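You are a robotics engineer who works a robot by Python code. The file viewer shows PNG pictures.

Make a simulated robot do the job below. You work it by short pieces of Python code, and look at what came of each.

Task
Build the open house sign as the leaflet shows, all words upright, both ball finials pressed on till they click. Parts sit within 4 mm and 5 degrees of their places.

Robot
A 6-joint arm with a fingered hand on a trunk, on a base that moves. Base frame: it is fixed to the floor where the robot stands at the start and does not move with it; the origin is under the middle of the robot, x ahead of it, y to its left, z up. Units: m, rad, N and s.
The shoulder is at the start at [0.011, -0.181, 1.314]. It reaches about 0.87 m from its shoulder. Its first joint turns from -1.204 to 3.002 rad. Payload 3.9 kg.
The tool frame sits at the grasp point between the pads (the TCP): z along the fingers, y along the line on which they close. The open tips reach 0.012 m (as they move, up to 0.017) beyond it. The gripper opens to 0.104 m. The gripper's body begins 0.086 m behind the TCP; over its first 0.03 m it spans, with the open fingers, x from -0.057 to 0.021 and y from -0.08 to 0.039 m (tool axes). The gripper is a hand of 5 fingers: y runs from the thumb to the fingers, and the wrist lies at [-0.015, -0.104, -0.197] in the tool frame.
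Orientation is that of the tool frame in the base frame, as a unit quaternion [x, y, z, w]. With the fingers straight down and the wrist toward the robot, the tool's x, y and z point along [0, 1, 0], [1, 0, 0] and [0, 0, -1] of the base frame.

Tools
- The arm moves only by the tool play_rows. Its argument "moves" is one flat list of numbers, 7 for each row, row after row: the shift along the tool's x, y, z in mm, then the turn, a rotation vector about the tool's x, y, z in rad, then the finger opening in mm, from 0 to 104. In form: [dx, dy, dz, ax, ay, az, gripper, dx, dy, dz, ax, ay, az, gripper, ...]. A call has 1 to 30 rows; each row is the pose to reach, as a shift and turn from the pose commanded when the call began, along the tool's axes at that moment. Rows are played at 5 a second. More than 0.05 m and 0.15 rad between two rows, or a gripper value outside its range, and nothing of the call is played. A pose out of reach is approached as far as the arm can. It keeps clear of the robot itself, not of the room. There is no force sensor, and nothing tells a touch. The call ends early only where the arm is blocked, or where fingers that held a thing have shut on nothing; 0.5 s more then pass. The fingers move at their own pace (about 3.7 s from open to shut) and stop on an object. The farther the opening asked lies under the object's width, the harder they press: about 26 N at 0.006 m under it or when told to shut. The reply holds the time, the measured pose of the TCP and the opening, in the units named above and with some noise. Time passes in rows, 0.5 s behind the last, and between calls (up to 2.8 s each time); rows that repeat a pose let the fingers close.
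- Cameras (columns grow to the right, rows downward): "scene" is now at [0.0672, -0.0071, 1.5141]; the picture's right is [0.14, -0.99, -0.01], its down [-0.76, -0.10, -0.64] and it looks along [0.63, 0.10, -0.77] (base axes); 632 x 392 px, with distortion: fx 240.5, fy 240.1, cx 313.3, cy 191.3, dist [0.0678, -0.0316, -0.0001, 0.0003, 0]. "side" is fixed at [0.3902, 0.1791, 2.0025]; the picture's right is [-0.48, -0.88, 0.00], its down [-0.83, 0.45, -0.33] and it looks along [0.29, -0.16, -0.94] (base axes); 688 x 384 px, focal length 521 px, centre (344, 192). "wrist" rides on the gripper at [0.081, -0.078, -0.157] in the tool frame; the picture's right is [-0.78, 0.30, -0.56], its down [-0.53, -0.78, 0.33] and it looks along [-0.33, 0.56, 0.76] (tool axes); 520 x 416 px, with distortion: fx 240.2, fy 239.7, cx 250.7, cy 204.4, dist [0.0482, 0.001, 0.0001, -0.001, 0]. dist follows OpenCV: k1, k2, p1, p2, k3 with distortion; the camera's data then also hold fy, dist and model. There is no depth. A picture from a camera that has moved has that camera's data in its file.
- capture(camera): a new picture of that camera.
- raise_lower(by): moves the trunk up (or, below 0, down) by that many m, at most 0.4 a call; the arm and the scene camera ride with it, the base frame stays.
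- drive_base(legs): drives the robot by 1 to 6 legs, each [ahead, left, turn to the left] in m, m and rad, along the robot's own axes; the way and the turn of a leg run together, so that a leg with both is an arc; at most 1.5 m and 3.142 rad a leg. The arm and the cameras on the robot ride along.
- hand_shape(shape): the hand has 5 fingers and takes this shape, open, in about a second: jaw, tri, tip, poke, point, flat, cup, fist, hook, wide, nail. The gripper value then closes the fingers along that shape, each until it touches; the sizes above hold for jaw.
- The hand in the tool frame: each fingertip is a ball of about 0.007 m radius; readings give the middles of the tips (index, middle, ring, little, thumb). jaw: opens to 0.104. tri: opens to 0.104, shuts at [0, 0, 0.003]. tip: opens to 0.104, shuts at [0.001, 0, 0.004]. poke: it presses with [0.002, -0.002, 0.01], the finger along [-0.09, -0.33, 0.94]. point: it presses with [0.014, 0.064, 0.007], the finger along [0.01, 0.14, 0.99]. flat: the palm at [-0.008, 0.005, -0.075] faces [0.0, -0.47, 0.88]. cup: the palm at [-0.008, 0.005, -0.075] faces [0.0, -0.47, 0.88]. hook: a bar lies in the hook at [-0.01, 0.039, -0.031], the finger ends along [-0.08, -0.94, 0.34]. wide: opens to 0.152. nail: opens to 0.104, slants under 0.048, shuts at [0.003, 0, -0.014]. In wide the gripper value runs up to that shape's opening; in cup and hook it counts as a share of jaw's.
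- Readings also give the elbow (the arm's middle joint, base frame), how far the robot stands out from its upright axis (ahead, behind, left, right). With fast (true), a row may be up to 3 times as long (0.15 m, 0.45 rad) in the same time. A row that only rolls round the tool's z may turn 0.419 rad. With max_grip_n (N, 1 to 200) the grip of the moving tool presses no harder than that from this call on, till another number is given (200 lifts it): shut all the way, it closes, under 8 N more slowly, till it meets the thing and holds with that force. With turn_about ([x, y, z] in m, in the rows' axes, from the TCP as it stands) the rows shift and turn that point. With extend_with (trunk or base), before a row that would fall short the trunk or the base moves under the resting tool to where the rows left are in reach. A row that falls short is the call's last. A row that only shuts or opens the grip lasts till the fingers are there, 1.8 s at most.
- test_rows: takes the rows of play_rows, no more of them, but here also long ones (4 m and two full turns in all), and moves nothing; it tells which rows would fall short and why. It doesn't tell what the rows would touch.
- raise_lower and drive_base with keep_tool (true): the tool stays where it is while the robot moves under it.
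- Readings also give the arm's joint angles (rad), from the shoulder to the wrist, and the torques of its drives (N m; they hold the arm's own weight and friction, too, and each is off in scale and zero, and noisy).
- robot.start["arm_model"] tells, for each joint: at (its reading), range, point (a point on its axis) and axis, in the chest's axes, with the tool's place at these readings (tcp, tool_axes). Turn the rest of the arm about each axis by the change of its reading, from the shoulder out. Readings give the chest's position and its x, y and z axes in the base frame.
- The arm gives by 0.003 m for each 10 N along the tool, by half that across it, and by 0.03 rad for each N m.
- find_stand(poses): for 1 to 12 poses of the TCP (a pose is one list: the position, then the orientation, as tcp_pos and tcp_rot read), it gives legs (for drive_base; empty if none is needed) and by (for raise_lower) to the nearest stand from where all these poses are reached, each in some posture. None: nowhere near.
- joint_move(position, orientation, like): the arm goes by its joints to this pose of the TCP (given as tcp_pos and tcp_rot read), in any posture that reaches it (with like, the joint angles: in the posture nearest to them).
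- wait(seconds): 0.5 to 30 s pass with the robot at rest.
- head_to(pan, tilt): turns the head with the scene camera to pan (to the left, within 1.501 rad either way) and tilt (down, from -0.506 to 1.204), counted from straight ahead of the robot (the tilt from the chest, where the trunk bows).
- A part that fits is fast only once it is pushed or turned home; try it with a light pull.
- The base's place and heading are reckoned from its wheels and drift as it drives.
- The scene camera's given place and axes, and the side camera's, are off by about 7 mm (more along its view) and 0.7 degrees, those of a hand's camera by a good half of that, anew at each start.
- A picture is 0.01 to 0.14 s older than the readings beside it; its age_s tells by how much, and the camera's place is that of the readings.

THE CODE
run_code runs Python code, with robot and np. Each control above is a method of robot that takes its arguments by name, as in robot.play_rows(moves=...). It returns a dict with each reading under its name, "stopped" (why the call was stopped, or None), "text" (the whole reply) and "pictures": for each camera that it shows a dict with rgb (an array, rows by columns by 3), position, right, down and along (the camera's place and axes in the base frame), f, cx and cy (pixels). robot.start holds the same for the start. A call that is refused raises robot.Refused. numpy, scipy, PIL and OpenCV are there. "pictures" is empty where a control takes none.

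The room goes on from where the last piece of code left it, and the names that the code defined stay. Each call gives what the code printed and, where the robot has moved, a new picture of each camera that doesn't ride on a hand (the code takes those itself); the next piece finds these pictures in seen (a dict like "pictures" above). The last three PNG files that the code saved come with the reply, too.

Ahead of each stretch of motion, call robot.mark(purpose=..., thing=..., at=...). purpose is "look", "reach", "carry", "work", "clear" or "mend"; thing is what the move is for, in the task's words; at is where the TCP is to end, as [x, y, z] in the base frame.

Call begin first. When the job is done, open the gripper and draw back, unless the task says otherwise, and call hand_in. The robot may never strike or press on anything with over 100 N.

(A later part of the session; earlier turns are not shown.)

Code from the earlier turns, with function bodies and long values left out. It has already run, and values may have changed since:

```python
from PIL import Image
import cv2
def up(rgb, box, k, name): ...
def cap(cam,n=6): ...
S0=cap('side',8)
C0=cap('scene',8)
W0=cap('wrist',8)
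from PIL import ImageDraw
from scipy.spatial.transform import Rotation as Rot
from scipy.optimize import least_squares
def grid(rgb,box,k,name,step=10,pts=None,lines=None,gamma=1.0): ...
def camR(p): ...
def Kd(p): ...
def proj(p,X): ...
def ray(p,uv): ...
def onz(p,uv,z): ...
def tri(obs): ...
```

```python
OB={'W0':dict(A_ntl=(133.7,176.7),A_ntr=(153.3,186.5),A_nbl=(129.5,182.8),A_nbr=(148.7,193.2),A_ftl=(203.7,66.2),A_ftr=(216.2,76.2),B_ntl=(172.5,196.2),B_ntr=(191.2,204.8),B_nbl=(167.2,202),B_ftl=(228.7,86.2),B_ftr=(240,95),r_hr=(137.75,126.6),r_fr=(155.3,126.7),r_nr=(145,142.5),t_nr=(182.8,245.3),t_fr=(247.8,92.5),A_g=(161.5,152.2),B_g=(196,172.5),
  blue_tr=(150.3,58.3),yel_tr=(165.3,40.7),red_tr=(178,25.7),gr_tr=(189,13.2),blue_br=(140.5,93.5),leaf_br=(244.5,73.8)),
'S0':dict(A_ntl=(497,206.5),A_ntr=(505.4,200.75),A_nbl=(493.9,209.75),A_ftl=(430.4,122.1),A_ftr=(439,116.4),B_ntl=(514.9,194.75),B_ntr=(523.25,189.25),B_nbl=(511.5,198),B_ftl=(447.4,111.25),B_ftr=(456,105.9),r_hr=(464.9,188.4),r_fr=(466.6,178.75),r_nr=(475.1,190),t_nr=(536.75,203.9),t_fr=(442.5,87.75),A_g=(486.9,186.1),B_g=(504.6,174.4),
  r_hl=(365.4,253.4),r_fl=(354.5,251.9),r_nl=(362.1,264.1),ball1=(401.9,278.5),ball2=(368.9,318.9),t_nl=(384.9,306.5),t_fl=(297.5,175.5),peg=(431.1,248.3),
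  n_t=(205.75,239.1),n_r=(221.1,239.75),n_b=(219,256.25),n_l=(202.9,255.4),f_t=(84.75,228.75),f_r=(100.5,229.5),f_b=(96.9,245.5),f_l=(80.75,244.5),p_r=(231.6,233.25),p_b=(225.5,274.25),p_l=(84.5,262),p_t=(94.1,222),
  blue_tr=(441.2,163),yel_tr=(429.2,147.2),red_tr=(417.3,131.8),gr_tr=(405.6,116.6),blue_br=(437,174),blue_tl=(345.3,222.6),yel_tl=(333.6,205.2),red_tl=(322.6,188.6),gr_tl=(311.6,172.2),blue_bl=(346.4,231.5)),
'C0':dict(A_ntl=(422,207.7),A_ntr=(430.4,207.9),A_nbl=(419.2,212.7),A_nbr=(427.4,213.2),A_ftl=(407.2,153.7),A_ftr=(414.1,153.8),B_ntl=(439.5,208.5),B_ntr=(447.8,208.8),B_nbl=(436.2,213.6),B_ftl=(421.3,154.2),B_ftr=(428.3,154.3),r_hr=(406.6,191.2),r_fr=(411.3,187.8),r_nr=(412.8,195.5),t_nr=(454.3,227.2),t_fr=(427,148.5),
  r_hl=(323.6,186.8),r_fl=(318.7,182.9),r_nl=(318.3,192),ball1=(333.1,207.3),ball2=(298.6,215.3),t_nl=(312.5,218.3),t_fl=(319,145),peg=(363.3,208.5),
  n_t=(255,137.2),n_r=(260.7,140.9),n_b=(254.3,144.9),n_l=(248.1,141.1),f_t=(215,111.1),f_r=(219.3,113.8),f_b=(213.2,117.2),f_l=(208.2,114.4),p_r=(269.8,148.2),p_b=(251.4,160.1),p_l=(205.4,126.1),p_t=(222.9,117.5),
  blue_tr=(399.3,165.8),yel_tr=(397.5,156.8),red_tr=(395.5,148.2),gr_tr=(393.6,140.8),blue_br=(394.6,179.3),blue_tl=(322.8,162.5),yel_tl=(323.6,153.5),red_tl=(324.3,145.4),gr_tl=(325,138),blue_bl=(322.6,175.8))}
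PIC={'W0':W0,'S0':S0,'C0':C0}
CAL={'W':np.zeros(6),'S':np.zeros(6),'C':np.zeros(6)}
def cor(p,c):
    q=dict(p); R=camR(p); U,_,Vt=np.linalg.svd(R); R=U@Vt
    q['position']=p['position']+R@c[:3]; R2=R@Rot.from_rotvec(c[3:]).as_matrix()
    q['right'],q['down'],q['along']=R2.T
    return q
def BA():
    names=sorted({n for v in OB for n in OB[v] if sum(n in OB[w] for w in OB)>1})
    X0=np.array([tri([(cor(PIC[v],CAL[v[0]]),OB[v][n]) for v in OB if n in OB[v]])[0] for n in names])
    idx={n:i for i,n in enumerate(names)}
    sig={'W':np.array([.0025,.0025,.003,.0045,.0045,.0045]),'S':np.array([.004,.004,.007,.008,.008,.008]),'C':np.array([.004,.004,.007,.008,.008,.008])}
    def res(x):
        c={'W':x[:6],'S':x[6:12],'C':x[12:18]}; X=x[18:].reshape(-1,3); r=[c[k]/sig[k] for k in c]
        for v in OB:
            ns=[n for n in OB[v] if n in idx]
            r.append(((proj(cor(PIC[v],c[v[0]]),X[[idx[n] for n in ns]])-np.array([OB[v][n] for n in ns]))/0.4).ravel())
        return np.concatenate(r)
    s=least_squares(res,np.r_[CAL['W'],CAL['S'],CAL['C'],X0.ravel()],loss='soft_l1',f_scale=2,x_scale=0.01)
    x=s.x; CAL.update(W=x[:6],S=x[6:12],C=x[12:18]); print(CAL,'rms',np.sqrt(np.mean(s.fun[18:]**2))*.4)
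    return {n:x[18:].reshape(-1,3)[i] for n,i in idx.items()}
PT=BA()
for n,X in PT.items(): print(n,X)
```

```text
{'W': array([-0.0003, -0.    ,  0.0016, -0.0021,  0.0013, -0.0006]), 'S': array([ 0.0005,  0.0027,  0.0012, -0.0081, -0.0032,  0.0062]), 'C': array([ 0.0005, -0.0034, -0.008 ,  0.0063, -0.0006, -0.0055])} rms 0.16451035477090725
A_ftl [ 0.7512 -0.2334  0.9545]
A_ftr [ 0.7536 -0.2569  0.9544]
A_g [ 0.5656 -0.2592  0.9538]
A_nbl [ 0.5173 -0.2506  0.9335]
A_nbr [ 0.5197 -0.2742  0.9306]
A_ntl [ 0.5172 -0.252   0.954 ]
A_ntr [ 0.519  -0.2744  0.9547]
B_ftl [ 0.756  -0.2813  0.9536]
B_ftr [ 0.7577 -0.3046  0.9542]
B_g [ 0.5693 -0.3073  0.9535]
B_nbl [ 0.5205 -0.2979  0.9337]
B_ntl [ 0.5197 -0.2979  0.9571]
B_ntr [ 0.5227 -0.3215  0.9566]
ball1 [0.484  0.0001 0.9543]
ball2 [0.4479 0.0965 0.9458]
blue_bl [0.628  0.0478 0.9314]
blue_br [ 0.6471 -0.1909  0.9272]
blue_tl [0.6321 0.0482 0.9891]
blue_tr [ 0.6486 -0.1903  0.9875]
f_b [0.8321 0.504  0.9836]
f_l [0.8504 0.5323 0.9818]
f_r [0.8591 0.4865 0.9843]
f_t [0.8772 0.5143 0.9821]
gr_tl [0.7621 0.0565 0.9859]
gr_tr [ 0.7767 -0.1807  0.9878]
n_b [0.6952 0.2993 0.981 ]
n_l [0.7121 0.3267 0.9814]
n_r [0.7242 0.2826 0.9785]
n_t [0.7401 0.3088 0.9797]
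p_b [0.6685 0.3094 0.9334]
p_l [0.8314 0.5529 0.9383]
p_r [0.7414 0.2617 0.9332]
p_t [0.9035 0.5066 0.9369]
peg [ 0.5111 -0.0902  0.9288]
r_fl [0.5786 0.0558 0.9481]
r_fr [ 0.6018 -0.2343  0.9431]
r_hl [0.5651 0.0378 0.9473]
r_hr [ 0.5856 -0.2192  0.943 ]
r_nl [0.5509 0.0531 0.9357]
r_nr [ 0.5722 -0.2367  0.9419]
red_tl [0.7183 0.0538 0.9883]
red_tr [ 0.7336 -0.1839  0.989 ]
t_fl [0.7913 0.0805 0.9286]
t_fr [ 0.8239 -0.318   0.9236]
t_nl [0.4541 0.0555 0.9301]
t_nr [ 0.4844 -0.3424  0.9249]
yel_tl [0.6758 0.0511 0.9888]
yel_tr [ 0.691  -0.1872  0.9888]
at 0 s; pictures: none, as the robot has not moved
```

```python
AM=robot.start['arm_model']
q_at=np.array(AM['at']); QR=np.array(AM['range']); JP=np.array(AM['point']); JA=np.array(AM['axis'])
JI=[0,1,3,4,5,6]
for j in JI: JA[j]/=np.linalg.norm(JA[j])
def orth(R):
    U,_,Vt=np.linalg.svd(R); return U@Vt
T0R=orth(np.array(AM['tool_axes']).T); T0p=np.array(AM['tcp'])
def rod(a,t):
    K=np.array([[0,-a[2],a[1]],[a[2],0,-a[0]],[-a[1],a[0],0]]); return np.eye(3)+np.sin(t)*K+(1-np.cos(t))*K@K
def fk(q):
    R=np.eye(3); t=np.zeros(3); pts=[];axs=[]
    for j in JI:
        pts.append(R@JP[j]+t); axs.append(R@JA[j])
        Rj=rod(JA[j],q[j]-q_at[j]); t=R@(JP[j]-Rj@JP[j])+t; R=R@Rj
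    return R@T0p+t,R@T0R,np.array(pts),np.array(axs)
def Rz(a): return rod([0,0,1],a)
def Ry(a): return rod([0,1,0],a)
def Rx(a): return rod([1,0,0],a)
CR0=orth(np.array(robot.start['chest axes']).T); CP0=np.array(robot.start['chest position'])-np.r_[robot.start['robot x, y, heading'][:2],0]
def chest(st):
    x,y,h,dz=st; return Rz(h)@CP0+[x,y,dz],Rz(h)@CR0
def logR(R):
    c=np.clip((np.trace(R)-1)/2,-1,1); t=np.arccos(c)
    if t>3.1: return Rot.from_matrix(R).as_rotvec()
    v=np.array([R[2,1]-R[1,2],R[0,2]-R[2,0],R[1,0]-R[0,1]])/2
    return v if t<1e-6 else v*t/np.sin(t)
def ik(p,R,st,q0,it=60):
    cp,cR=chest(st); pl=cR.T@(p-cp); Rl=cR.T@R; q=np.array(q0,float)
    for i in range(it):
        a,B,pts,axs=fk(q); e=np.r_[pl-a,.3*logR(Rl@B.T)]
        if np.linalg.norm(e)<1e-4: break
        J=np.r_[np.cross(axs,a-pts).T,.3*axs.T]
        d=J.T@np.linalg.solve(J@J.T+1e-4*np.eye(6),e); d*=min(1,.4/np.abs(d).max())
        q[JI]+=d; q=np.clip(q,QR[:,0],QR[:,1])
    return q,np.linalg.norm(e),pts@cR.T+cp
p,R,pts,axs=fk(q_at); cp,cR=chest([-.0012,-.0011,0,0]); print(cR@p+cp,cR@R,pts@cR.T+cp)
print('wrist in tool',R.T@(pts[4]-p),R.T@axs[5], 'dist', np.linalg.norm(pts[2]-pts[1]),np.linalg.norm(pts[4]-pts[2]))
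for e in [0.035,.2,.4,.6,1]:
    q=q_at.copy();q[3]=e;_,_,pp,_=fk(q);print(e,np.linalg.norm(pp[4]-pp[1]))
Cc=cor(C0,CAL['C']);Sc=cor(S0,CAL['S'])
print('counter edge',onz(Cc,[(133,222),(300,232),(503,244),(440,100)],0.92),onz(Sc,[(590,188),(325,378),(430,0)],0.92))
print('floor line',onz(Cc,[(220,297),(335,303),(410,309)],0.1))
print('robot base',onz(Sc,[(392,383),(420,366),(450,361),(480,366),(505,383)],0.3),onz(Cc,[(205,385),(240,328),(280,322),(360,337),(410,355),(435,390)],0.3))
print('oven handle',onz(Cc,[(30,260),(80,264),(125,266)],0.78))
grid(C0['rgb'],(0,180,632,392),2,'a.png',step=50,gamma=.6)
grid(S0['rgb'],(300,130,688,384),3,'b.png',step=50,gamma=.6)
grid(C0['rgb'],(470,140,632,260),7,'c.png',step=10,gamma=.7)
```

```text
[ 0.463  -0.3472  1.071 ] [[ 0.0005  1.     -0.0067]
 [ 1.     -0.0006 -0.0067]
 [-0.0067 -0.0067 -1.    ]] [[ 0.0115 -0.1117  1.315 ]
 [ 0.0115 -0.1814  1.3149]
 [ 0.1133 -0.389   1.0763]
 [ 0.2011 -0.3721  1.1242]
 [ 0.3598 -0.3607  1.2691]
 [ 0.3927 -0.361   1.2249]]
wrist in tool [-0.015  -0.1045 -0.1973] [-0.0001  0.6019  0.7986] dist 0.33224775394274675 0.314218618162578
0.035 0.638600947258695
0.2 0.643532071906501
0.4 0.6436817894579251
0.6 0.6374465617227721
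1 0.6061407612938396
counter edge [[ 0.3776  0.573   0.92  ]
 [ 0.4091  0.0863  0.92  ]
 [ 0.4521 -0.4581  0.92  ]
 [ 1.1904 -0.4285  0.92  ]] [[ 0.4583 -0.468   0.92  ]
 [ 0.3929  0.2255  0.92  ]
 [ 1.0507 -0.4247  0.92  ]]
floor line [[ 0.4104  0.5821  0.1   ]
 [ 0.4671 -0.0566  0.1   ]
 [ 0.4984 -0.4564  0.1   ]]
robot base [[ 0.2839  0.0788  0.3   ]
 [ 0.2847 -0.0222  0.3   ]
 [ 0.2523 -0.1113  0.3   ]
 [ 0.1952 -0.1846  0.3   ]
 [ 0.117  -0.2241  0.3   ]] [[ 0.046   0.4266  0.3   ]
 [ 0.2499  0.359   0.3   ]
 [ 0.2966  0.1888  0.3   ]
 [ 0.2909 -0.1679  0.3   ]
 [ 0.2588 -0.3721  0.3   ]
 [ 0.16   -0.4529  0.3   ]]
oven handle [[0.2718 0.9463 0.78  ]
 [0.2833 0.7747 0.78  ]
 [0.296  0.631  0.78  ]]
at 0 s; pictures: a.png, b.png, c.png
```

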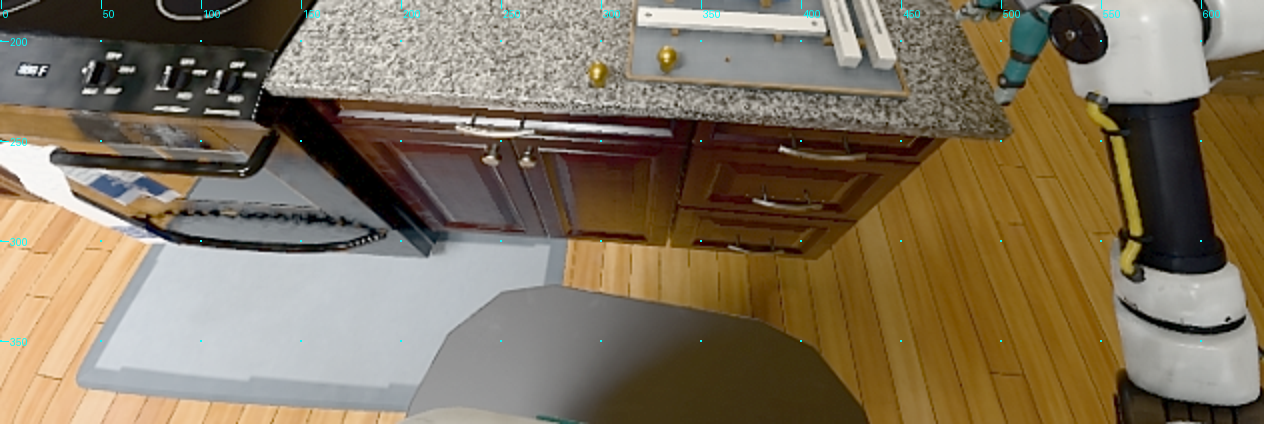

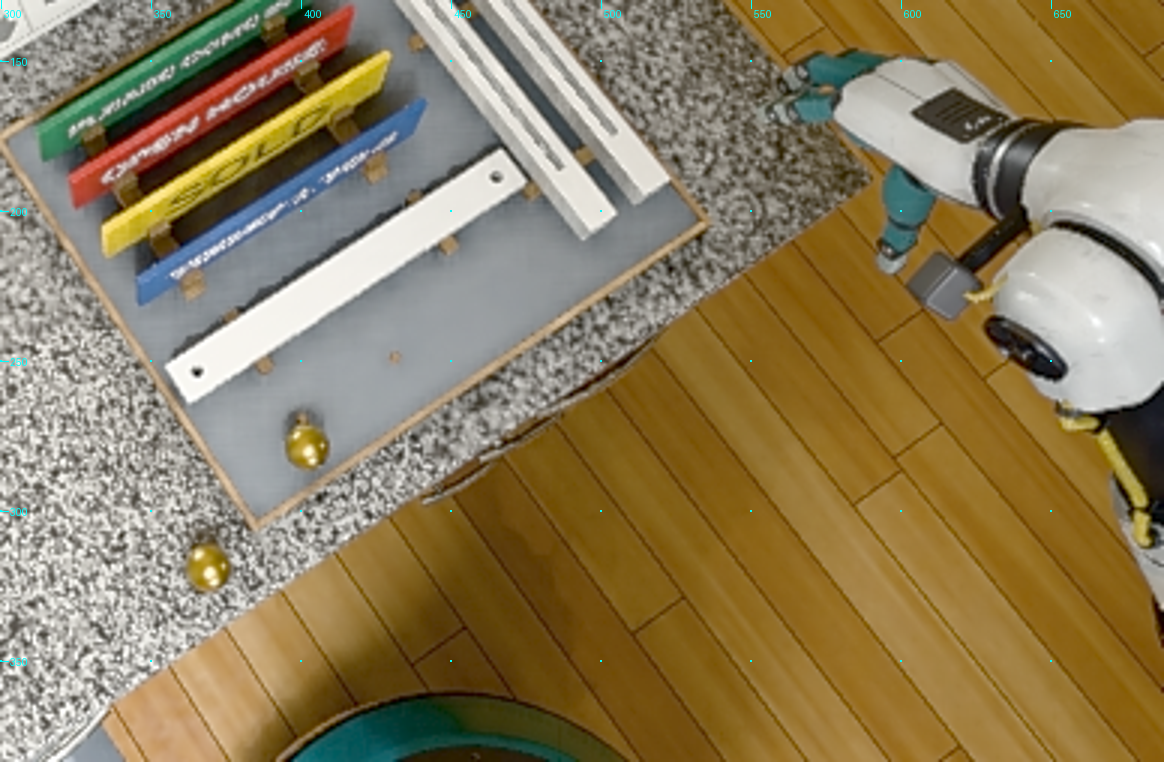

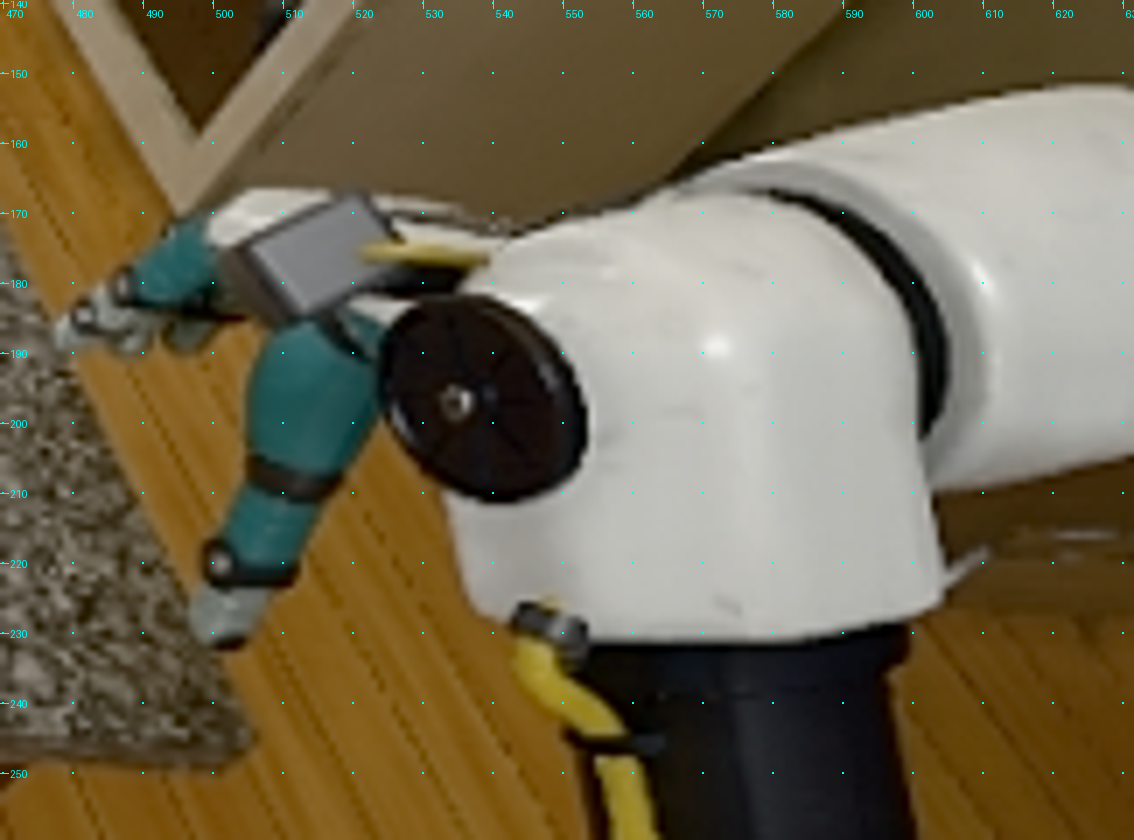

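```python
import time
ZC=0.92
nS=np.mean([PT['n_'+k] for k in 'trbl'],0); fS=np.mean([PT['f_'+k] for k in 'trbl'],0)
u=fS-nS;u[2]=0;print(np.linalg.norm(u));u/=np.linalg.norm(u);print(nS,fS,np.degrees(np.arctan2(u[1],u[0])))
Z=np.array([0,0,1.])
ta=np.radians(4.3); ex=np.array([np.cos(ta),np.sin(ta),0]); ey=np.cross(Z,ex)
Ab=np.array([0.518,-0.2630,0.9425]); Bb=np.array([0.5215,-0.3100,0.9425])
def postR(up_,groove,al,opt=2):
    z=-groove*np.cos(al)-up_*np.sin(al)
    x=-up_*np.cos(al)+groove*np.sin(al)
    if opt==1: x=-x
    return np.stack([x,np.cross(z,x),z],1)
WT=np.array([-0.015,-0.1045,-0.1973])
def stand_ok(x,y,m=0.02):
    if x>0.409-0.075*(y-0.086)-0.285-m: return False
    for c in [(0.34,0.57),(0.28,max(y,0.62))]:
        if np.hypot(x-c[0]+0.075*max(0,c[1]-.62),y-c[1])<0.285+m: return False
    return True
def arm3(w,st):
    cp,cR=chest(st); wl=cR.T@(w-cp)
    if np.linalg.norm(wl-JP[1])>0.632: return None
    q=np.array([.8,.4,0,1.2,0,0,0.])
    for i in range(30):
        _,_,pts,axs=fk(q); e=wl-pts[4]
        if np.linalg.norm(e)<5e-4: return q
        J=np.cross(axs[:3],pts[4]-pts[:3]).T
        d=J.T@np.linalg.solve(J@J.T+1e-4*np.eye(3),e); d*=min(1,.5/np.abs(d).max())
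        q[[0,1,3]]+=d; q=np.clip(q,QR[:,0],QR[:,1])
    return None
def sang(a,b,ax):
    a=a-ax*(a@ax); b=b-ax*(b@ax); return np.arctan2(np.cross(a,b)@ax,a@b)
def wrap(a): return (a+np.pi)%(2*np.pi)-np.pi
def ikall(p,R,st):
    q=arm3(p+R@WT,st)
    if q is None: return []
    cp,cR=chest(st); Rl=cR.T@R; h=Rl@np.array([0,.6019,.7986]); out=[]
    _,_,pts,axs=fk(q); f=axs[3]; b=np.arccos(np.clip(f@h,-1,1))
    for s in (-1,1):
        qq=q.copy(); qq[5]=s*b; _,_,_,a2=fk(qq); qq[4]=sang(a2[5],h,f); _,B,_,a2=fk(qq); qq[6]=sang(B[:,0],Rl[:,0],a2[5])
        m=min((qq-QR[:,0])[JI].min(),(QR[:,1]-qq)[JI].min())
        out.append((m,qq,pts@cR.T+cp))
    return out
print(ikall(np.array(robot.start['tcp_pos']),Rot.from_quat(robot.start['tcp_rot']).as_matrix(),(0,0,0,0))[0][:2])
stands=[]
for y in np.arange(-.3,1.01,.1):
    x=0.2
    while not stand_ok(x,y): x-=.005
    for h in np.radians(np.arange(-30,91,15)): stands.append((x,y,h,0.0))
t=time.time()
def table(p,R):
    res={}
    for st in stands:
        for k,(m,q,pts) in enumerate(ikall(p,R,st)):
            if m>0.08: res.setdefault(round(st[1],1),set()).add(int(round(np.degrees(st[2]))))
    return ' '.join(f"{y}:[{min(v)},{max(v)}]" for y,v in res.items())
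s=0.135
for opt in (2,1):
  for ad in (0,20,40):
    al=np.radians(ad)
    print('opt',opt,'al',ad)
    print('  pickB',table(Bb+ex*s,postR(ex,Z,al,opt)))
    print('  far  ',table(np.r_[fS[:2],.935+s],postR(Z,-u,al,opt)))
    print('  near ',table(np.r_[nS[:2],.935+s],postR(Z,u,al,opt)))
print(time.time()-t, [(round(s[0],3),round(s[1],1)) for s in stands[::9]])
```

```text
0.24635894657194
[0.7179 0.3044 0.9802] [0.8547 0.5092 0.9829] 56.26329985104253
(np.float64(0.47982623213095055), array([ 0.2633,  0.7021,  0.    ,  2.0064,  0.6477, -1.5273,  0.2783]))
opt 2 al 0
  pickB -0.3:[0,45] -0.2:[0,30] -0.1:[0,30] 0.0:[0,30]
  far   0.1:[90,90] 0.2:[75,90] 0.3:[60,75]
  near  
opt 2 al 20
  pickB -0.3:[15,45] -0.2:[15,45] -0.1:[15,30] 0.0:[30,45]
  far   0.1:[90,90] 0.2:[75,75] 0.3:[60,75] 0.4:[75,75]
  near  0.6:[60,60]
opt 2 al 40
  pickB -0.3:[30,45] -0.2:[45,45] -0.1:[45,60]
  far   0.2:[75,75] 0.3:[75,75] 0.4:[75,75]
  near  0.5:[45,45] 0.6:[45,45] 0.7:[45,45]
opt 1 al 0
  pickB 0.0:[0,0] 0.1:[-15,30] 0.2:[0,15] 0.3:[15,30]
  far   0.0:[75,90] 0.1:[60,90] 0.2:[45,75] 0.3:[30,75] 0.4:[15,60] 0.5:[30,60] 0.6:[45,60]
  near  
opt 1 al 20
  pickB -0.2:[60,60] 0.1:[0,0] 0.2:[15,30]
  far   0.0:[75,90] 0.1:[60,75] 0.2:[30,75] 0.3:[30,60] 0.4:[15,45] 0.5:[30,45] 0.6:[30,45] 0.7:[45,45]
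  near  
opt 1 al 40
  pickB -0.3:[75,75] 0.2:[60,60]
  far   0.0:[75,90] 0.1:[60,90] 0.2:[30,75] 0.3:[30,60] 0.4:[15,60] 0.5:[30,45] 0.6:[30,45] 0.7:[45,45]
  near  
0.9396569728851318 [(0.13, np.float64(-0.3)), (0.125, np.float64(-0.2)), (0.115, np.float64(-0.1)), (0.11, np.float64(0.0)), (0.1, np.float64(0.1)), (0.095, np.float64(0.2)), (0.085, np.float64(0.3)), (0.065, np.float64(0.4)), (-0.005, np.float64(0.5)), (-0.025, np.float64(0.6)), (-0.035, np.float64(0.7)), (-0.04, np.float64(0.8)), (-0.05, np.float64(0.9)), (-0.055, np.float64(1.0))]
at 0 s; pictures: none, as the robot has not moved
```

```python
def downR(yaw,tilt=0,roll=0):
    y=np.array([np.cos(yaw),np.sin(yaw),0]); z=-Z; R=np.stack([np.cross(y,z),y,z],1); return R@Ry(tilt)@Rx(roll)
def mkstands(dz):
    L=[]
    for y in np.arange(-.3,.91,.1):
        x=0.2
        while not stand_ok(x,y): x-=.005
        for h in np.radians(np.arange(-30,101,10)): L.append((x,y,h,dz))
    return L
tu=np.arctan2(u[1],u[0]); mid=(nS+fS)/2
for dz in (0.03,-0.12):
    stands=mkstands(dz); print('dz',dz)
    for ad in (20,35):
        al=np.radians(ad)
        print(ad,'  pickB',table(Bb+ex*s,postR(ex,Z,al,2)))
        print('  far  ',table(np.r_[fS[:2],.935+s],postR(Z,-u,al,2)))
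        print('  near ',table(np.r_[nS[:2],.935+s],postR(Z,u,al,2)))
    print('  green',table(np.array([.769,-.062,.97]),downR(ta)))
    print('  bhigh',table(np.r_[mid[:2],1.23],downR(tu-np.pi/2)))
    print('  blow ',table(np.r_[mid[:2],1.03],downR(tu-np.pi/2)))
    print('  rail ',table(np.array([.575,-.09,.94]),downR(ta)))
    print('  fin  ',table(np.array([.448,.096,.95]),downR(ta)))
    print('  finf ',table(np.r_[fS[:2],1.22],downR(.5)))
```

```text
dz 0.03
20   pickB -0.3:[10,50] -0.2:[10,50] -0.1:[20,40] 0.0:[30,50]
  far   0.1:[90,90] 0.2:[70,80] 0.3:[60,70]
  near  0.5:[50,50] 0.6:[60,70]
35   pickB -0.3:[30,60] -0.2:[30,60] -0.1:[40,60]
  far   0.1:[90,90] 0.2:[70,70] 0.3:[70,70]
  near  0.1:[100,100] 0.4:[70,70] 0.5:[40,50] 0.6:[50,50] 0.7:[50,60]
  green -0.3:[30,80] -0.2:[30,70] -0.1:[20,50] 0.0:[0,40] 0.1:[-10,40] 0.2:[-10,30] 0.3:[0,30] 0.4:[30,40]
  bhigh 0.2:[40,40] 0.3:[20,30] 0.4:[10,30] 0.5:[30,50] 0.6:[30,50] 0.7:[40,50]
  blow  0.0:[80,100] 0.1:[60,90] 0.2:[40,80] 0.3:[20,70] 0.4:[20,60] 0.5:[30,60] 0.6:[30,50] 0.7:[40,50]
  rail  -0.3:[60,80] -0.2:[50,70] -0.1:[30,60] 0.0:[10,40] 0.1:[0,20] 0.2:[-20,10] 0.3:[-30,10] 0.4:[-20,10]
  fin   -0.3:[90,90] -0.2:[90,90] 0.3:[0,10] 0.4:[-20,0] 0.5:[-30,0] 0.6:[-30,10] 0.7:[-10,10]
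  finf  0.1:[80,90] 0.2:[60,80] 0.3:[40,70] 0.4:[40,60] 0.5:[60,60]
dz -0.12
20   pickB -0.3:[40,40] -0.2:[40,40] -0.1:[30,30]
  far   0.0:[90,90] 0.1:[70,80] 0.2:[60,70] 0.3:[50,60] 0.4:[50,60]
  near  0.5:[40,40] 0.6:[50,50] 0.7:[50,50]
35   pickB -0.3:[50,50] -0.2:[40,40]
  far   0.1:[80,80] 0.2:[70,70] 0.3:[60,70] 0.4:[60,60]
  near  0.6:[40,50] 0.7:[40,50]
  green -0.3:[40,70] -0.2:[30,60] -0.1:[20,50] 0.0:[10,40] 0.1:[-10,30] 0.2:[-20,30] 0.3:[0,20] 0.4:[20,30]
  bhigh 0.5:[40,70] 0.6:[50,60] 0.7:[70,70]
  blow  0.0:[80,80] 0.1:[60,60] 0.2:[40,40] 0.3:[20,30] 0.4:[10,30] 0.5:[30,50] 0.6:[30,50] 0.7:[40,50]
  rail  0.1:[0,20] 0.2:[-20,10] 0.3:[-30,0] 0.4:[-30,0] 0.5:[10,10]
  fin   0.4:[-10,0] 0.5:[-30,0] 0.6:[-30,0] 0.7:[-20,0]
  finf  0.1:[100,100] 0.2:[70,90] 0.3:[60,80] 0.4:[50,70]
at 0 s; pictures: none, as the robot has not moved
```

```python
RES=0.0015; GX=np.arange(1.35,0.36,-RES); GY=np.arange(0.75,-0.48,-RES)
def gray(rgb): return rgb.astype(np.float32)@np.array([.3,.55,.15],np.float32)
def ortho(p,z,img=None):
    XX,YY=np.meshgrid(GX,GY,indexing='ij'); X=np.stack([XX.ravel(),YY.ravel(),np.full(XX.size,z)],1)
    uv=proj(p,X); c=(X-p['position'])@camR(p); bad=(c[:,2]<0.02)|(np.hypot(c[:,0],c[:,1])>1.6*c[:,2]); uv[bad]=-10
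    uv=uv.reshape(*XX.shape,2).astype(np.float32)
    g=gray(p['rgb']) if img is None else img
    o=cv2.remap(g,uv[...,0],uv[...,1],cv2.INTER_CUBIC)
    h,w=g.shape[:2]; m=(uv[...,0]>2)&(uv[...,0]<w-3)&(uv[...,1]>2)&(uv[...,1]<h-3)
    return o,m
def bp(o): return cv2.GaussianBlur(o,(0,0),1.0)-cv2.GaussianBlur(o,(0,0),5)
def gmask():
    XX,YY=np.meshgrid(GX,GY,indexing='ij')
    m=(XX>0.409-0.075*(YY-0.086)+.012)&(YY>-0.455+0.075*(XX-.455))&~((YY>0.56+0.075*(XX-.38))&(XX<1.0))
    a=(XX-.4541)*ex[0]+(YY-.0555)*ex[1]; b=(XX-.4541)*ey[0]+(YY-.0555)*ey[1]
    m&=~((a>-.006)&(a<.35)&(b<.006)&(b>-.41))
    m&=~((a>.37)&(a<.75)&(b<.06)&(b>-.45))
    a=(XX-mid[0])*u[0]+(YY-mid[1])*u[1]; b=-(XX-mid[0])*u[1]+(YY-mid[1])*u[0]
    m&=~((a>-.155)&(a<.185)&(b<.05)&(b>-.06))
    return m
GM=gmask()
def gmatch(p,pref,z,sr=6,hw=14,thr=.55,stepp=20):
    o1,m1=ortho(pref,z); o2,m2=ortho(p,z); b1,b2=bp(o1),bp(o2); m=m1&m2&GM; out=[]
    for i in range(hw+sr,len(GX)-hw-sr-1,stepp):
        for j in range(hw+sr,len(GY)-hw-sr-1,stepp):
            if not m[i-hw:i+hw+1,j-hw:j+hw+1].all(): continue
            c=cv2.matchTemplate(b2[i-hw-sr:i+hw+sr+1,j-hw-sr:j+hw+sr+1],b1[i-hw:i+hw+1,j-hw:j+hw+1],cv2.TM_CCOEFF_NORMED)
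            a,b=np.unravel_index(c.argmax(),c.shape)
            if c[a,b]<thr or min(a,b)==0 or max(a,b)==2*sr: continue
            da=.5*(c[a-1,b]-c[a+1,b])/(c[a-1,b]-2*c[a,b]+c[a+1,b]); db=.5*(c[a,b-1]-c[a,b+1])/(c[a,b-1]-2*c[a,b]+c[a,b+1])
            out.append([GX[i],GY[j],GX[i]-RES*(a-sr+da),GY[j]-RES*(b-sr+db),c[a,b]])
    out=np.array(out).reshape(-1,5)
    if len(out)==0: return np.zeros((0,2)),np.zeros((0,2)),out
    zz=np.full((len(out),1),z)
    return proj(pref,np.c_[out[:,:2],zz]),proj(p,np.c_[out[:,2:4],zz]),out
Wc=cor(W0,CAL['W'])
G={}
for n,p in (('W0',Wc),('C0',Cc)):
    a,b,o=gmatch(p,Sc,0.918,sr=8,thr=.45); G[n]=(a,b); print(n,len(o),np.median(o[:,2:4]-o[:,:2],0),np.std(o[:,2:4]-o[:,:2],0),np.median(o[:,4]))
o,m=ortho(Sc,.918,S0['rgb']); o=o.copy(); o[~GM]=(o[~GM]*.6).astype(np.uint8); Image.fromarray(o).save('a.png')
```

```text
W0 25 [-0.0048 -0.0003] [0.0019 0.0004] 0.9138438105583191
C0 322 [0.0015 0.0014] [0.003  0.0015] 0.7016400992870331
at 0 s; pictures: a.png
```

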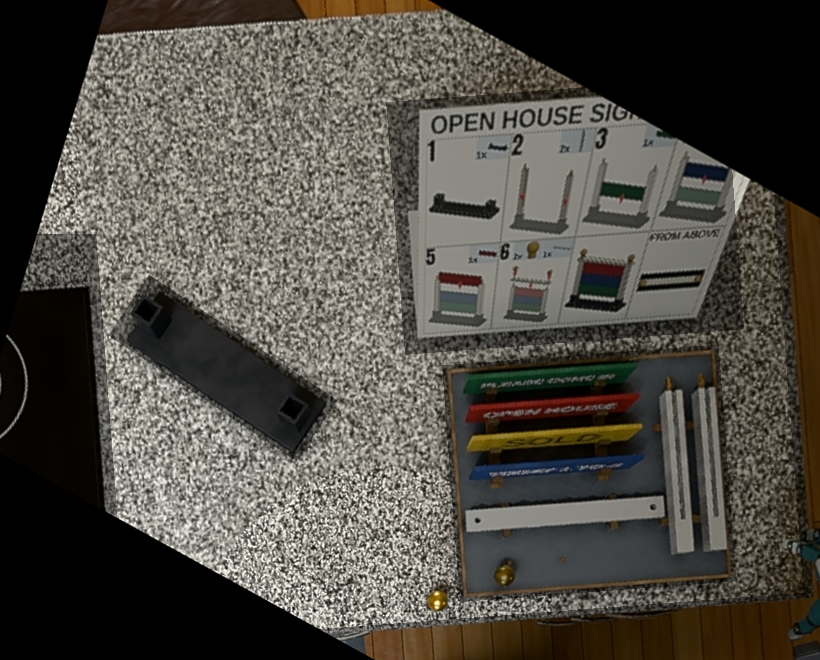

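```python
from scipy.sparse import lil_matrix
STAND={'W0':0,'C0':0,'S0':0}     # view -> stand index
SO={0:np.zeros(6)}; SC={0:np.zeros(3)}   # stand offset (dx,dy,dz,rx,ry,rz) about the centre SC
VN={}                            # per view small pose noise
ZC=0.918
def sT(k,o=None):
    o=SO[k] if o is None else o; R=Rot.from_rotvec(o[3:]).as_matrix(); return R,SC[k]-R@SC[k]+o[:3]
def xf(p,R,t):
    q=dict(p); q['position']=R@p['position']+t
    for k in ('right','down','along'): q[k]=R@p[k]
    return q
def V(v,cal=None,so=None,vn=None):
    cal=cal or CAL; so=so or SO; vn=VN if vn is None else vn
    p=cor(PIC[v],cal[v[0]]+vn.get(v,0))
    return p if v[0]=='S' else xf(p,*sT(STAND[v],so[STAND[v]]))
SIG={'W':np.array([.0025,.0025,.003,.0045,.0045,.0045]),'S':np.array([.004,.004,.007,.008,.008,.008]),'C':np.array([.004,.004,.007,.008,.008,.008])}
def BA(verbose=True):
    global ZC,PT
    names=sorted({n for v in OB for n in OB[v] if sum(n in OB[w] for w in OB)>1})
    ks=[k for k in SO if k]; vs=[v for v in PIC if v[0]!='S' and (v in G or v in OB)]
    ids={v:np.array([names.index(n) for n in OB[v] if n in names],int) for v in OB}; uvs={v:np.array([OB[v][n] for n in OB[v] if n in names]).reshape(-1,2) for v in OB}
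    def unpack(x):
        c={'W':x[:6],'S':x[6:12],'C':x[12:18]}; z=x[18]; i=19; so={0:np.zeros(6)}; vn={}
        for k in ks: so[k]=x[i:i+6]; i+=6
        for v in vs: vn[v]=x[i:i+6]; i+=6
        return c,z,so,vn
    def res(x,full=False):
        c,z,so,vn=unpack(x); r=[c[k]/SIG[k] for k in c]+[so[k]/[.02,.02,.0005,.001,.001,.03] for k in ks]+[vn[v]/[.0005,.0005,.0005,.002,.002,.002] for v in vs]
        cams={v:V(v,c,so,vn) for v in set(OB)|set(G)|{'S0'}}; rep={}
        A=np.zeros((len(names),3,3)); b=np.zeros((len(names),3))
        for v in OB:
            if len(ids[v])==0: continue
            d=ray(cams[v],uvs[v]); w={'W':4,'S':1,'C':.5}[v[0]]; M=w*(np.eye(3)-d[:,:,None]*d[:,None,:]); A[ids[v]]+=M; b[ids[v]]+=M@cams[v]['position']
        X=np.linalg.solve(A,b[...,None])[...,0]
        for v in OB:
            if len(ids[v])==0: continue
            e=(proj(cams[v],X[ids[v]])-uvs[v]).ravel(); r.append(e/.4); rep['p'+v]=e
        for v in G:
            if len(G[v][0])==0: continue
            e=(onz(cams['S0'],G[v][0],z)-onz(cams[v],G[v][1],z))[:,:2].ravel(); r.append(e/(.0003 if v[0]=='W' else .001)); rep['g'+v]=e*1000
        return (X,rep) if full else np.concatenate(r)
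    x0=np.concatenate([CAL['W'],CAL['S'],CAL['C'],[ZC]]+[SO[k] for k in ks]+[VN.get(v,np.zeros(6)) for v in vs])
    s=least_squares(res,x0,loss='soft_l1',f_scale=2,x_scale=0.003,max_nfev=25)
    c,ZC,so,vn=unpack(s.x); CAL.update(c); SO.update(so); VN.update(vn); X,rep=res(s.x,True); PT=dict(zip(names,X))
    if verbose:
        sd=np.sqrt(np.diag(np.linalg.inv(s.jac.T@s.jac)))
        print(CAL,'ZC',ZC,'sd',sd[:6],sd[18]); print({k:round(float(np.median(np.abs(e))*1.48),2) for k,e in rep.items()}); print({k:SO[k] for k in ks})
BA()
for n in ('W0','C0'):
    a,b,o=gmatch(V(n),V('S0'),ZC,sr=4,thr=.55); G[n]=(a,b); print(n,len(o),np.median(o[:,4]))
BA()
for n,X in PT.items(): print(n,X)
```

```text
{'W': array([ 0.0005, -0.001 , -0.0008, -0.003 ,  0.0052, -0.0044]), 'S': array([ 0.0035,  0.0032,  0.0131, -0.0077,  0.0005,  0.0056]), 'C': array([-0.0011, -0.0023,  0.0002,  0.0069,  0.0087, -0.0116])} ZC 0.9202893706104384 sd [0.0021 0.0022 0.0028 0.0028 0.0029 0.0034] 0.004075371889441394
{'pW0': 0.08, 'pS0': 0.15, 'pC0': 0.16, 'gW0': 0.1, 'gC0': 0.33}
{}
W0 27 0.9552960395812988
C0 272 0.742604523897171
{'W': array([ 0.0011, -0.0007,  0.0004, -0.0032,  0.0053, -0.0044]), 'S': array([ 0.0018,  0.0031,  0.007 , -0.0067, -0.0005,  0.0054]), 'C': array([-0.0021, -0.0012, -0.0026,  0.0075,  0.0081, -0.012 ])} ZC 0.9166153193113386 sd [0.0021 0.0022 0.0028 0.0028 0.0029 0.0034] 0.0039059862656483407
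{'pW0': 0.08, 'pS0': 0.16, 'pC0': 0.15, 'gW0': 0.05, 'gC0': 0.26}
{}
A_ftl [ 0.7491 -0.2355  0.9577]
A_ftr [ 0.7514 -0.2588  0.9577]
A_g [ 0.5649 -0.2614  0.9569]
A_nbl [ 0.517  -0.2529  0.9362]
A_nbr [ 0.5197 -0.2764  0.9332]
A_ntl [ 0.5169 -0.2542  0.9568]
A_ntr [ 0.5187 -0.2765  0.9576]
B_ftl [ 0.7539 -0.2831  0.9573]
B_ftr [ 0.7554 -0.3063  0.958 ]
B_g [ 0.5686 -0.3091  0.957 ]
B_nbl [ 0.5203 -0.3     0.9368]
B_ntl [ 0.5195 -0.2999  0.96  ]
B_ntr [ 0.5224 -0.3234  0.96  ]
ball1 [ 0.484  -0.0039  0.9546]
ball2 [0.4481 0.0918 0.945 ]
blue_bl [0.6273 0.0433 0.9312]
blue_br [ 0.6458 -0.1936  0.9301]
blue_tl [0.6314 0.0441 0.9885]
blue_tr [ 0.6472 -0.1926  0.9901]
f_b [0.8329 0.4988 0.9766]
f_l [0.8514 0.5274 0.9743]
f_r [0.8597 0.482  0.9772]
f_t [0.8782 0.5095 0.9746]
gr_tl [0.7608 0.0523 0.9855]
gr_tr [ 0.7743 -0.183   0.9905]
n_b [0.6952 0.2939 0.9771]
n_l [0.7121 0.3212 0.9771]
n_r [0.724  0.2775 0.9747]
n_t [0.74   0.3036 0.9755]
p_b [0.6685 0.3039 0.9293]
p_l [0.8325 0.5475 0.9308]
p_r [0.741  0.2562 0.9301]
p_t [0.9043 0.5014 0.9299]
peg [ 0.5108 -0.0937  0.9304]
r_fl [0.5782 0.0512 0.9477]
r_fr [ 0.6009 -0.2366  0.9459]
r_hl [0.5647 0.0334 0.9472]
r_hr [ 0.5847 -0.2216  0.9459]
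r_nl [0.5507 0.0486 0.9355]
r_nr [ 0.5715 -0.239   0.9448]
red_tl [0.7172 0.0496 0.9878]
red_tr [ 0.7316 -0.1862  0.9916]
t_fl [0.7898 0.0759 0.9283]
t_fr [ 0.8212 -0.3197  0.9276]
t_nl [0.4543 0.051  0.93  ]
t_nr [ 0.4844 -0.3445  0.9282]
yel_tl [0.6749 0.047  0.9883]
yel_tr [ 0.6893 -0.1895  0.9914]
at 0 s; pictures: none, as the robot has not moved
```

```python
nS=np.mean([PT['n_'+k] for k in 'trbl'],0); fS=np.mean([PT['f_'+k] for k in 'trbl'],0); mid=(nS+fS)/2
u=fS-nS;u[2]=0;print(np.linalg.norm(u));u/=np.linalg.norm(u); tu=np.arctan2(u[1],u[0])
Ab=np.array([0.518,-0.2653,0.9455]); Bb=np.array([0.5212,-0.3120,0.9455])
def marg(p,R,st):
    r=ikall(p,R,st)
    if not r: return -1,None
    m,q,pts=max(r,key=lambda a:a[0]); 
    return min(m,(q[3]-0.6)),q
s=0.135
for ad in (0,10,20):
  al=np.radians(ad)
  for dz in (0,0.035):
    best=[]
    for y in np.arange(0.0,.36,.05):
        x=0.2
        while not stand_ok(x,y,.03): x-=.002
        for h in np.radians(np.arange(0,61,5)):
            st=(x,y,h,dz)
            ms=[marg(Bb+ex*s,postR(ex,Z,al,1),st),marg(Bb+ex*s+.06*Z,postR(ex,Z,al,1),st),marg(np.r_[fS[:2],.93+s],postR(Z,-u,al,1),st),marg(np.r_[fS[:2],1.0+s],postR(Z,-u,al,1),st)]
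            best.append((min(m[0] for m in ms),st,ms))
    b=max(best,key=lambda a:a[0]); print(ad,dz,round(b[0],3),np.round(b[1],3))
    for m in b[2]: print('    ',m[1])
```

```text
0.24729425508481354
0 0 0.121 [0.076 0.3   0.436 0.   ]
     [ 0.2173  1.0378  0.      0.8547  0.3708 -1.2867  1.473 ]
     [ 0.1307  1.1725  0.      0.9812  0.5201 -1.3742  1.4929]
     [ 0.7891 -0.1469  0.      0.7212  1.1949  0.2205  0.2783]
     [ 0.7743 -0.1618  0.      0.9796 -0.9394 -0.2656  2.3744]
0 0.035 -1 [0.1   0.    0.    0.035]
     [ 0.6274 -0.0916  0.      1.2031 -0.7344 -1.7498  1.3827]
     [ 0.6755 -0.0987  0.      1.322  -0.7667 -1.8764  1.2705]
     None
     None
10 0 0.215 [0.08  0.25  0.524 0.   ]
     [ 0.0866  1.0845  0.      0.9459  0.4575 -1.4792  1.5067]
     [-0.7122  1.6364  0.      1.0607  1.2813 -1.1533  1.707 ]
     [ 0.8004 -0.1451  0.      0.8148 -1.1142 -0.3476  2.4919]
     [ 0.8154 -0.1577  0.      1.018  -0.7395 -0.489   2.0745]
10 0.035 0.051 [0.08  0.25  0.524 0.035]
     [ 0.1654  0.9987  0.      0.8436  0.351  -1.4216  1.4826]
     [ 0.0322  1.1522  0.      1.0009  0.5397 -1.5054  1.5238]
     [ 0.8261 -0.1379  0.      0.6506  1.6394  0.3078 -0.2326]
     [ 0.7998 -0.1518  0.      0.9311 -0.8814 -0.4144  2.236 ]
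20 0 0.192 [0.084 0.2   0.611 0.   ]
     [ 0.0208  1.1003  0.      0.977   0.514  -1.653   1.5039]
     [-0.6318  1.5741  0.      1.0946  1.2303 -1.3883  1.673 ]
     [ 0.8722 -0.1369  0.      0.7916 -0.907  -0.5432  2.2117]
     [ 0.9016 -0.1465  0.      0.9669 -0.7116 -0.6921  1.9672]
20 0.035 0.046 [0.084 0.2   0.611 0.035]
     [ 0.1093  1.0072  0.      0.8758  0.3915 -1.604   1.4737]
     [-0.988   1.7255  0.      1.0331  1.5313 -1.1494  1.6864]
     [ 0.8878 -0.1309  0.      0.6464 -1.096  -0.4703  2.4338]
     [ 0.8794 -0.1421  0.      0.8932 -0.79   -0.6185  2.0681]
at 0 s; pictures: none, as the robot has not moved
```

```python
def qm(q):
    return min((q-QR[:,0])[JI].min(),(QR[:,1]-q)[JI].min(),q[3]-0.55,abs(q[5])-.2,1.3-q[1])
def marg(p,R,st):
    r=ikall(p,R,st)
    if not r: return -1,None
    q=max([a[1] for a in r],key=qm); return qm(q),q
def beststand(poses,ys,hs,dzs=(0,),m=.03,n=3):
    best=[]
    for dz in dzs:
      for y in ys:
        x=0.2
        while not stand_ok(x,y,m): x-=.002
        for xx in (x,x-.05):
          for h in np.radians(hs):
            st=(xx,y,h,dz); ms=[]
            for p,R in poses:
                ms.append(marg(p,R,st))
                if ms[-1][0]==-1: break
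            best.append((min(a[0] for a in ms),st,ms))
    best.sort(key=lambda a:-a[0])
    for b in best[:n]:
        print(round(b[0],3),np.round(b[1],3),round(np.degrees(b[1][2])))
    for a in best[0][2]: print('    ',a[1])
    return best[0][1]
al=np.radians(10)
beststand([(Bb+ex*s,postR(ex,Z,al,1)),(Bb+ex*s+.09*Z,postR(ex,Z,al,1))],np.arange(0,.31,.05),np.arange(-10,41,5))
beststand([(np.r_[fS[:2],.93+s],postR(Z,-u,al,1)),(np.r_[fS[:2],1.+s],postR(Z,-u,al,1))],np.arange(0.1,.46,.05),np.arange(20,81,5))
for ad in (10,20,30,40):
    al=np.radians(ad);print('near',ad)
    beststand([(Ab+ex*s,postR(ex,Z,al,2)),(Ab+ex*s+.07*Z,postR(ex,Z,al,2))],np.arange(-.3,.21,.05),np.arange(0,71,5),dzs=(0,.04))
    beststand([(np.r_[nS[:2],.93+s],postR(Z,u,al,2)),(np.r_[nS[:2],.99+s],postR(Z,u,al,2))],np.arange(0.3,.81,.05),np.arange(10,91,5),dzs=(0,.04,-.08))
```

```text
0.25 [0.08  0.25  0.436 0.   ] 25
0.248 [0.08  0.25  0.349 0.   ] 20
0.24 [0.034 0.2   0.524 0.   ] 30
     [ 0.3807  0.9201  0.      0.882   0.1719 -1.5459  1.3761]
     [ 0.3856  1.0503  0.      1.0442  0.2742 -1.7237  1.3367]
0.52 [0.088 0.15  1.134 0.   ] 65
0.48 [0.084 0.2   1.134 0.   ] 65
0.478 [0.084 0.2   1.047 0.   ] 60
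     [ 0.4719  0.3831  0.      1.2047  2.2754  0.72   -0.4619]
     [ 0.5102  0.4267  0.      1.359  -0.6744 -0.8378  2.4641]
near 10
0.552 [ 0.122 -0.3    0.785  0.04 ] 45
0.5 [ 0.118 -0.25   0.698  0.04 ] 40
0.495 [ 0.122 -0.3    0.785  0.   ] 45
     [ 0.1392  0.6405  0.      1.5214  1.2388 -1.3738 -0.8638]
     [ 0.1688  0.7477  0.      1.6495  1.3231 -1.4336 -0.7224]
0.098 [-0.036  0.6    1.047 -0.08 ] 60
0.065 [-0.028  0.55   0.96  -0.08 ] 55
0.047 [-0.028  0.55   1.047 -0.08 ] 60
     [ 0.5751  1.0046  0.      0.6479 -0.628  -1.8092  0.1759]
     [ 0.598   1.0721  0.      0.7574 -0.6333 -1.8691  0.048 ]
near 20
0.465 [ 0.072 -0.3    0.873  0.04 ] 50
0.445 [ 0.118 -0.25   0.785  0.04 ] 45
0.429 [ 0.072 -0.3    0.873  0.   ] 50
     [ 0.3193  0.7071  0.      1.1089  1.3896 -1.4853 -0.999 ]
     [ 0.3162  0.8054  0.      1.2686  1.4733 -1.5417 -0.8478]
0.159 [-0.036  0.6    0.96  -0.08 ] 55
0.105 [-0.036  0.6    1.047 -0.08 ] 60
0.104 [-0.028  0.55   0.873 -0.08 ] 50
     [ 0.7294  0.9278  0.      0.7091 -0.6615 -1.8055  0.1869]
     [ 0.8227  0.9602  0.      0.771  -0.7301 -1.847   0.0503]
near 30
0.43 [ 0.122 -0.3    0.873  0.04 ] 50
0.412 [ 0.122 -0.3    0.873  0.   ] 50
0.366 [ 0.114 -0.2    0.785  0.04 ] 45
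     [ 0.2386  0.6944  0.      1.1831  1.4808 -1.5473 -0.8787]
     [ 0.2244  0.8044  0.      1.349   1.5876 -1.5768 -0.7244]
0.178 [-0.036  0.6    0.873 -0.08 ] 50
0.17 [-0.038  0.65   0.96  -0.08 ] 55
0.161 [-0.038  0.65   0.873 -0.08 ] 50
     [ 0.8531  0.846   0.      0.7557 -0.6596 -1.7921  0.2142]
     [ 0.9754  0.8593  0.      0.7862 -0.7478 -1.829   0.0825]
near 40
0.398 [ 0.122 -0.3    0.96   0.04 ] 55
0.327 [ 0.122 -0.3    0.96   0.   ] 55
0.291 [ 0.118 -0.25   0.873  0.04 ] 50
     [ 0.222   0.7593  0.      1.0049  1.6421 -1.6093 -0.9066]
     [ 0.1526  0.8918  0.      1.2075  1.7891 -1.6004 -0.7511]
0.234 [-0.036  0.6    0.96   0.04 ] 55
0.226 [-0.038  0.65   0.873 -0.08 ] 50
0.203 [-0.036  0.6    0.873  0.   ] 50
     [ 0.4163  0.9778  0.      0.7976 -0.1528 -1.6651  0.6089]
     [ 0.4075  1.0665  0.      0.9139 -0.0905 -1.7696  0.5426]
at 0 s; pictures: none, as the robot has not moved
```

```python
LAST=robot.start
def show(r):
    global LAST
    LAST=r
    print('stopped',r['stopped'],'| t',r['clock'],'tcp',r['tcp_pos'],r['tcp_rot'],'grip',r['grip_width'],'\n q',r['joint angles'],'tau',r['joint torques'],'\n base',r['robot x, y, heading'],'trunk',r['trunk travel left (down, up)'],'chest',r['chest position'])
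def leg(a,b):
    th=wrap(b[2]-a[2]); d=Rz(-a[2])[:2,:2]@(np.array(b[:2])-np.array(a[:2]))
    if abs(th)>1e-4: d=np.linalg.solve(np.array([[np.sin(th),-(1-np.cos(th))],[1-np.cos(th),np.sin(th)]])/th,d)
    return [float(d[0]),float(d[1]),float(th)]
def mark(purpose,thing,at): robot.mark(purpose=purpose,thing=thing,at=[round(float(v),4) for v in at])
mark('reach','first post',Bb+ex*s)
l=leg(LAST['robot x, y, heading'],(0.078,0.245,np.radians(24))); print(l)
r=robot.drive_base(legs=[l]); show(r); print(r['text'])
```

```text
[0.12958162920801342, 0.22590343912428018, 0.41887902047863923]
stopped None | t 2.6 tcp [0.6443, 0.1072, 1.069] [0.542, 0.841, 0.004, -0.003] grip 0.1036 
 q [0.389, 0.476, 0.0, 2.096, 0.459, -1.796, 0.213] tau [16.43, 4.83, 0.48, 4.36, -0.65, 0.48, -0.21] 
 base [0.0772, 0.2534, 0.418] trunk [-0.416, 0.041] chest [0.049, 0.1905, 1.3151]
clock: 2.6
tcp_pos: [0.6443, 0.1072, 1.069]
tcp_rot: [0.542, 0.841, 0.004, -0.003]
grip_width: 0.1036
shape: jaw
fingertips: [[0.0066, 0.0578, 0.0031], [-0.0115, 0.0589, 0.0047], [-0.0279, 0.0584, -0.0001], [-0.0429, 0.0567, -0.0185], [0.0, -0.0591, 0.0028]]
joint angles: [0.389, 0.476, 0.0, 2.096, 0.459, -1.796, 0.213]
joint torques: [16.43, 4.83, 0.48, 4.36, -0.65, 0.48, -0.21]
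elbow: [0.3506, 0.0067, 1.0526]
trunk travel left (down, up): [-0.416, 0.041]
robot x, y, heading: [0.0772, 0.2534, 0.418]
stands out: [0.534, 0.3, 0.283, 0.437]
chest position: [0.049, 0.1905, 1.3151]
chest axes: [[0.9142, 0.4052, 0.0119], [-0.4053, 0.9135, 0.0341], [0.0029, -0.036, 0.9993]]
head pan, tilt: [0.141, 0.88]
at 3 s; pictures: scene, side
```

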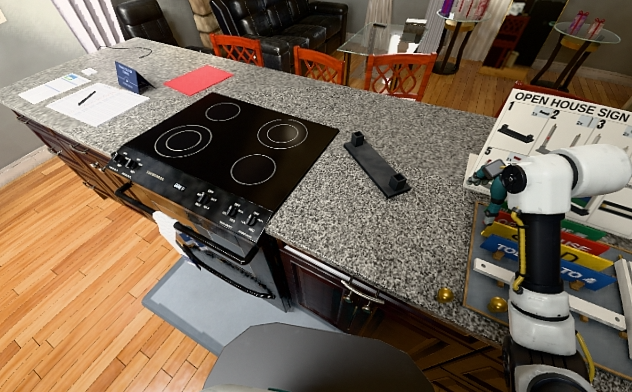

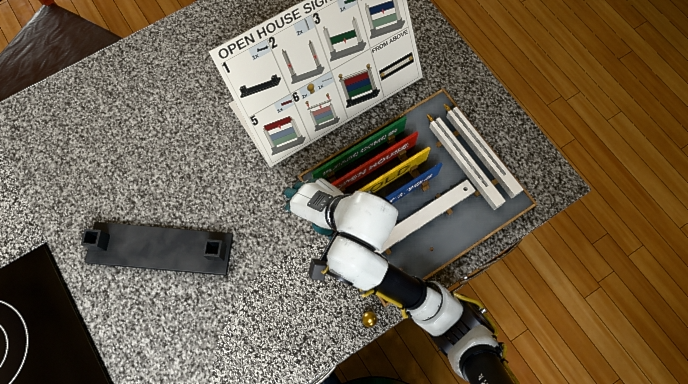

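```python
def fkb(r):
    cR=orth(np.array(r['chest axes']).T); cp=np.array(r['chest position']); p,R,pts,axs=fk(np.array(r['joint angles']))
    return cR@p+cp,cR@R,pts@cR.T+cp
def pose(r): return np.array(r['tcp_pos']),Rot.from_quat(r['tcp_rot']).as_matrix()
for rr in (robot.start,LAST):
    p,R,pts=fkb(rr); print(p-pose(rr)[0],logR(R@pose(rr)[1].T),pts[2],rr['elbow'])
CUR=1; SO[1]=np.zeros(6); SC[1]=np.r_[LAST['robot x, y, heading'][:2],0]
RD={'W0':robot.start}
def addview(name,n=6,sr=12):
    PIC[name]=cap({'W':'wrist','C':'scene','S':'side'}[name[0]],n); STAND[name]=CUR; RD[name]=LAST
    if name[0]!='S': rematch(name,sr)
def rematch(name,sr=4):
    a,b,o=gmatch(V(name),V('S0'),ZC,sr=sr,thr=.7 if name[0]=='W' else .55); G[name]=(a,b)
    print(name,len(o),(np.median(o[:,2:4]-o[:,:2],0),np.median(o[:,4])) if len(o) else '')
addview('W1'); addview('C1')
BA()
for n in G: rematch(n)
BA()
up(PIC['W1']['rgb'],(0,0,520,416),2,'a.png')
grid(PIC['C1']['rgb'],(100,140,400,392),4,'b.png',gamma=.6)
```

```text
[0.0051 0.0129 0.0036] [-0.0114  0.0043 -0.0024] [ 0.1132 -0.3887  1.0761] [0.1122, -0.3915, 1.075]
[-0.0025  0.0149  0.0024] [-0.0126 -0.0002  0.0007] [ 0.3459 -0.0183  1.0491] [0.3506, 0.0067, 1.0526]
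W1 199 (array([0.0019, 0.0026]), np.float64(0.9292591214179993))
C1 309 (array([0.0019, 0.001 ]), np.float64(0.759609043598175))
{'W': array([ 0.0003, -0.0017, -0.0007, -0.0027,  0.0053, -0.0031]), 'S': array([ 0.0066,  0.0038,  0.0121, -0.0065, -0.003 ,  0.0069]), 'C': array([-0.0012, -0.0019,  0.0005,  0.0083,  0.0077, -0.0123])} ZC 0.92057481881167 sd [0.0021 0.0023 0.0028 0.0024 0.0021 0.003 ] 0.004114479087888475
{'pW0': 0.08, 'pS0': 0.15, 'pC0': 0.15, 'gW0': 0.05, 'gC0': 0.25, 'gW1': 0.1, 'gC1': 0.24}
{1: array([-0.0011, -0.0078, -0.0001, -0.0004, -0.    ,  0.0021])}
W0 27 (array([-0., -0.]), np.float64(0.9569763541221619))
C0 272 (array([ 0.    , -0.0001]), np.float64(0.7407155334949493))
W1 191 (array([0., 0.]), np.float64(0.9571603536605835))
C1 300 (array([ 0., -0.]), np.float64(0.7616789638996124))
{'W': array([ 0.0005, -0.0015, -0.0001, -0.0026,  0.0054, -0.0031]), 'S': array([ 0.0057,  0.0036,  0.0095, -0.0063, -0.0033,  0.0068]), 'C': array([-0.0018, -0.0015, -0.0007,  0.0085,  0.0076, -0.0124])} ZC 0.9190910559161319 sd [0.0021 0.0022 0.0028 0.0024 0.0021 0.003 ] 0.004014620632708046
{'pW0': 0.07, 'pS0': 0.15, 'pC0': 0.15, 'gW0': 0.05, 'gC0': 0.26, 'gW1': 0.09, 'gC1': 0.21}
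{1: array([-0.0008, -0.0064, -0.0001, -0.0004, -0.0001,  0.0023])}
at 3 s; pictures: a.png, b.png
```

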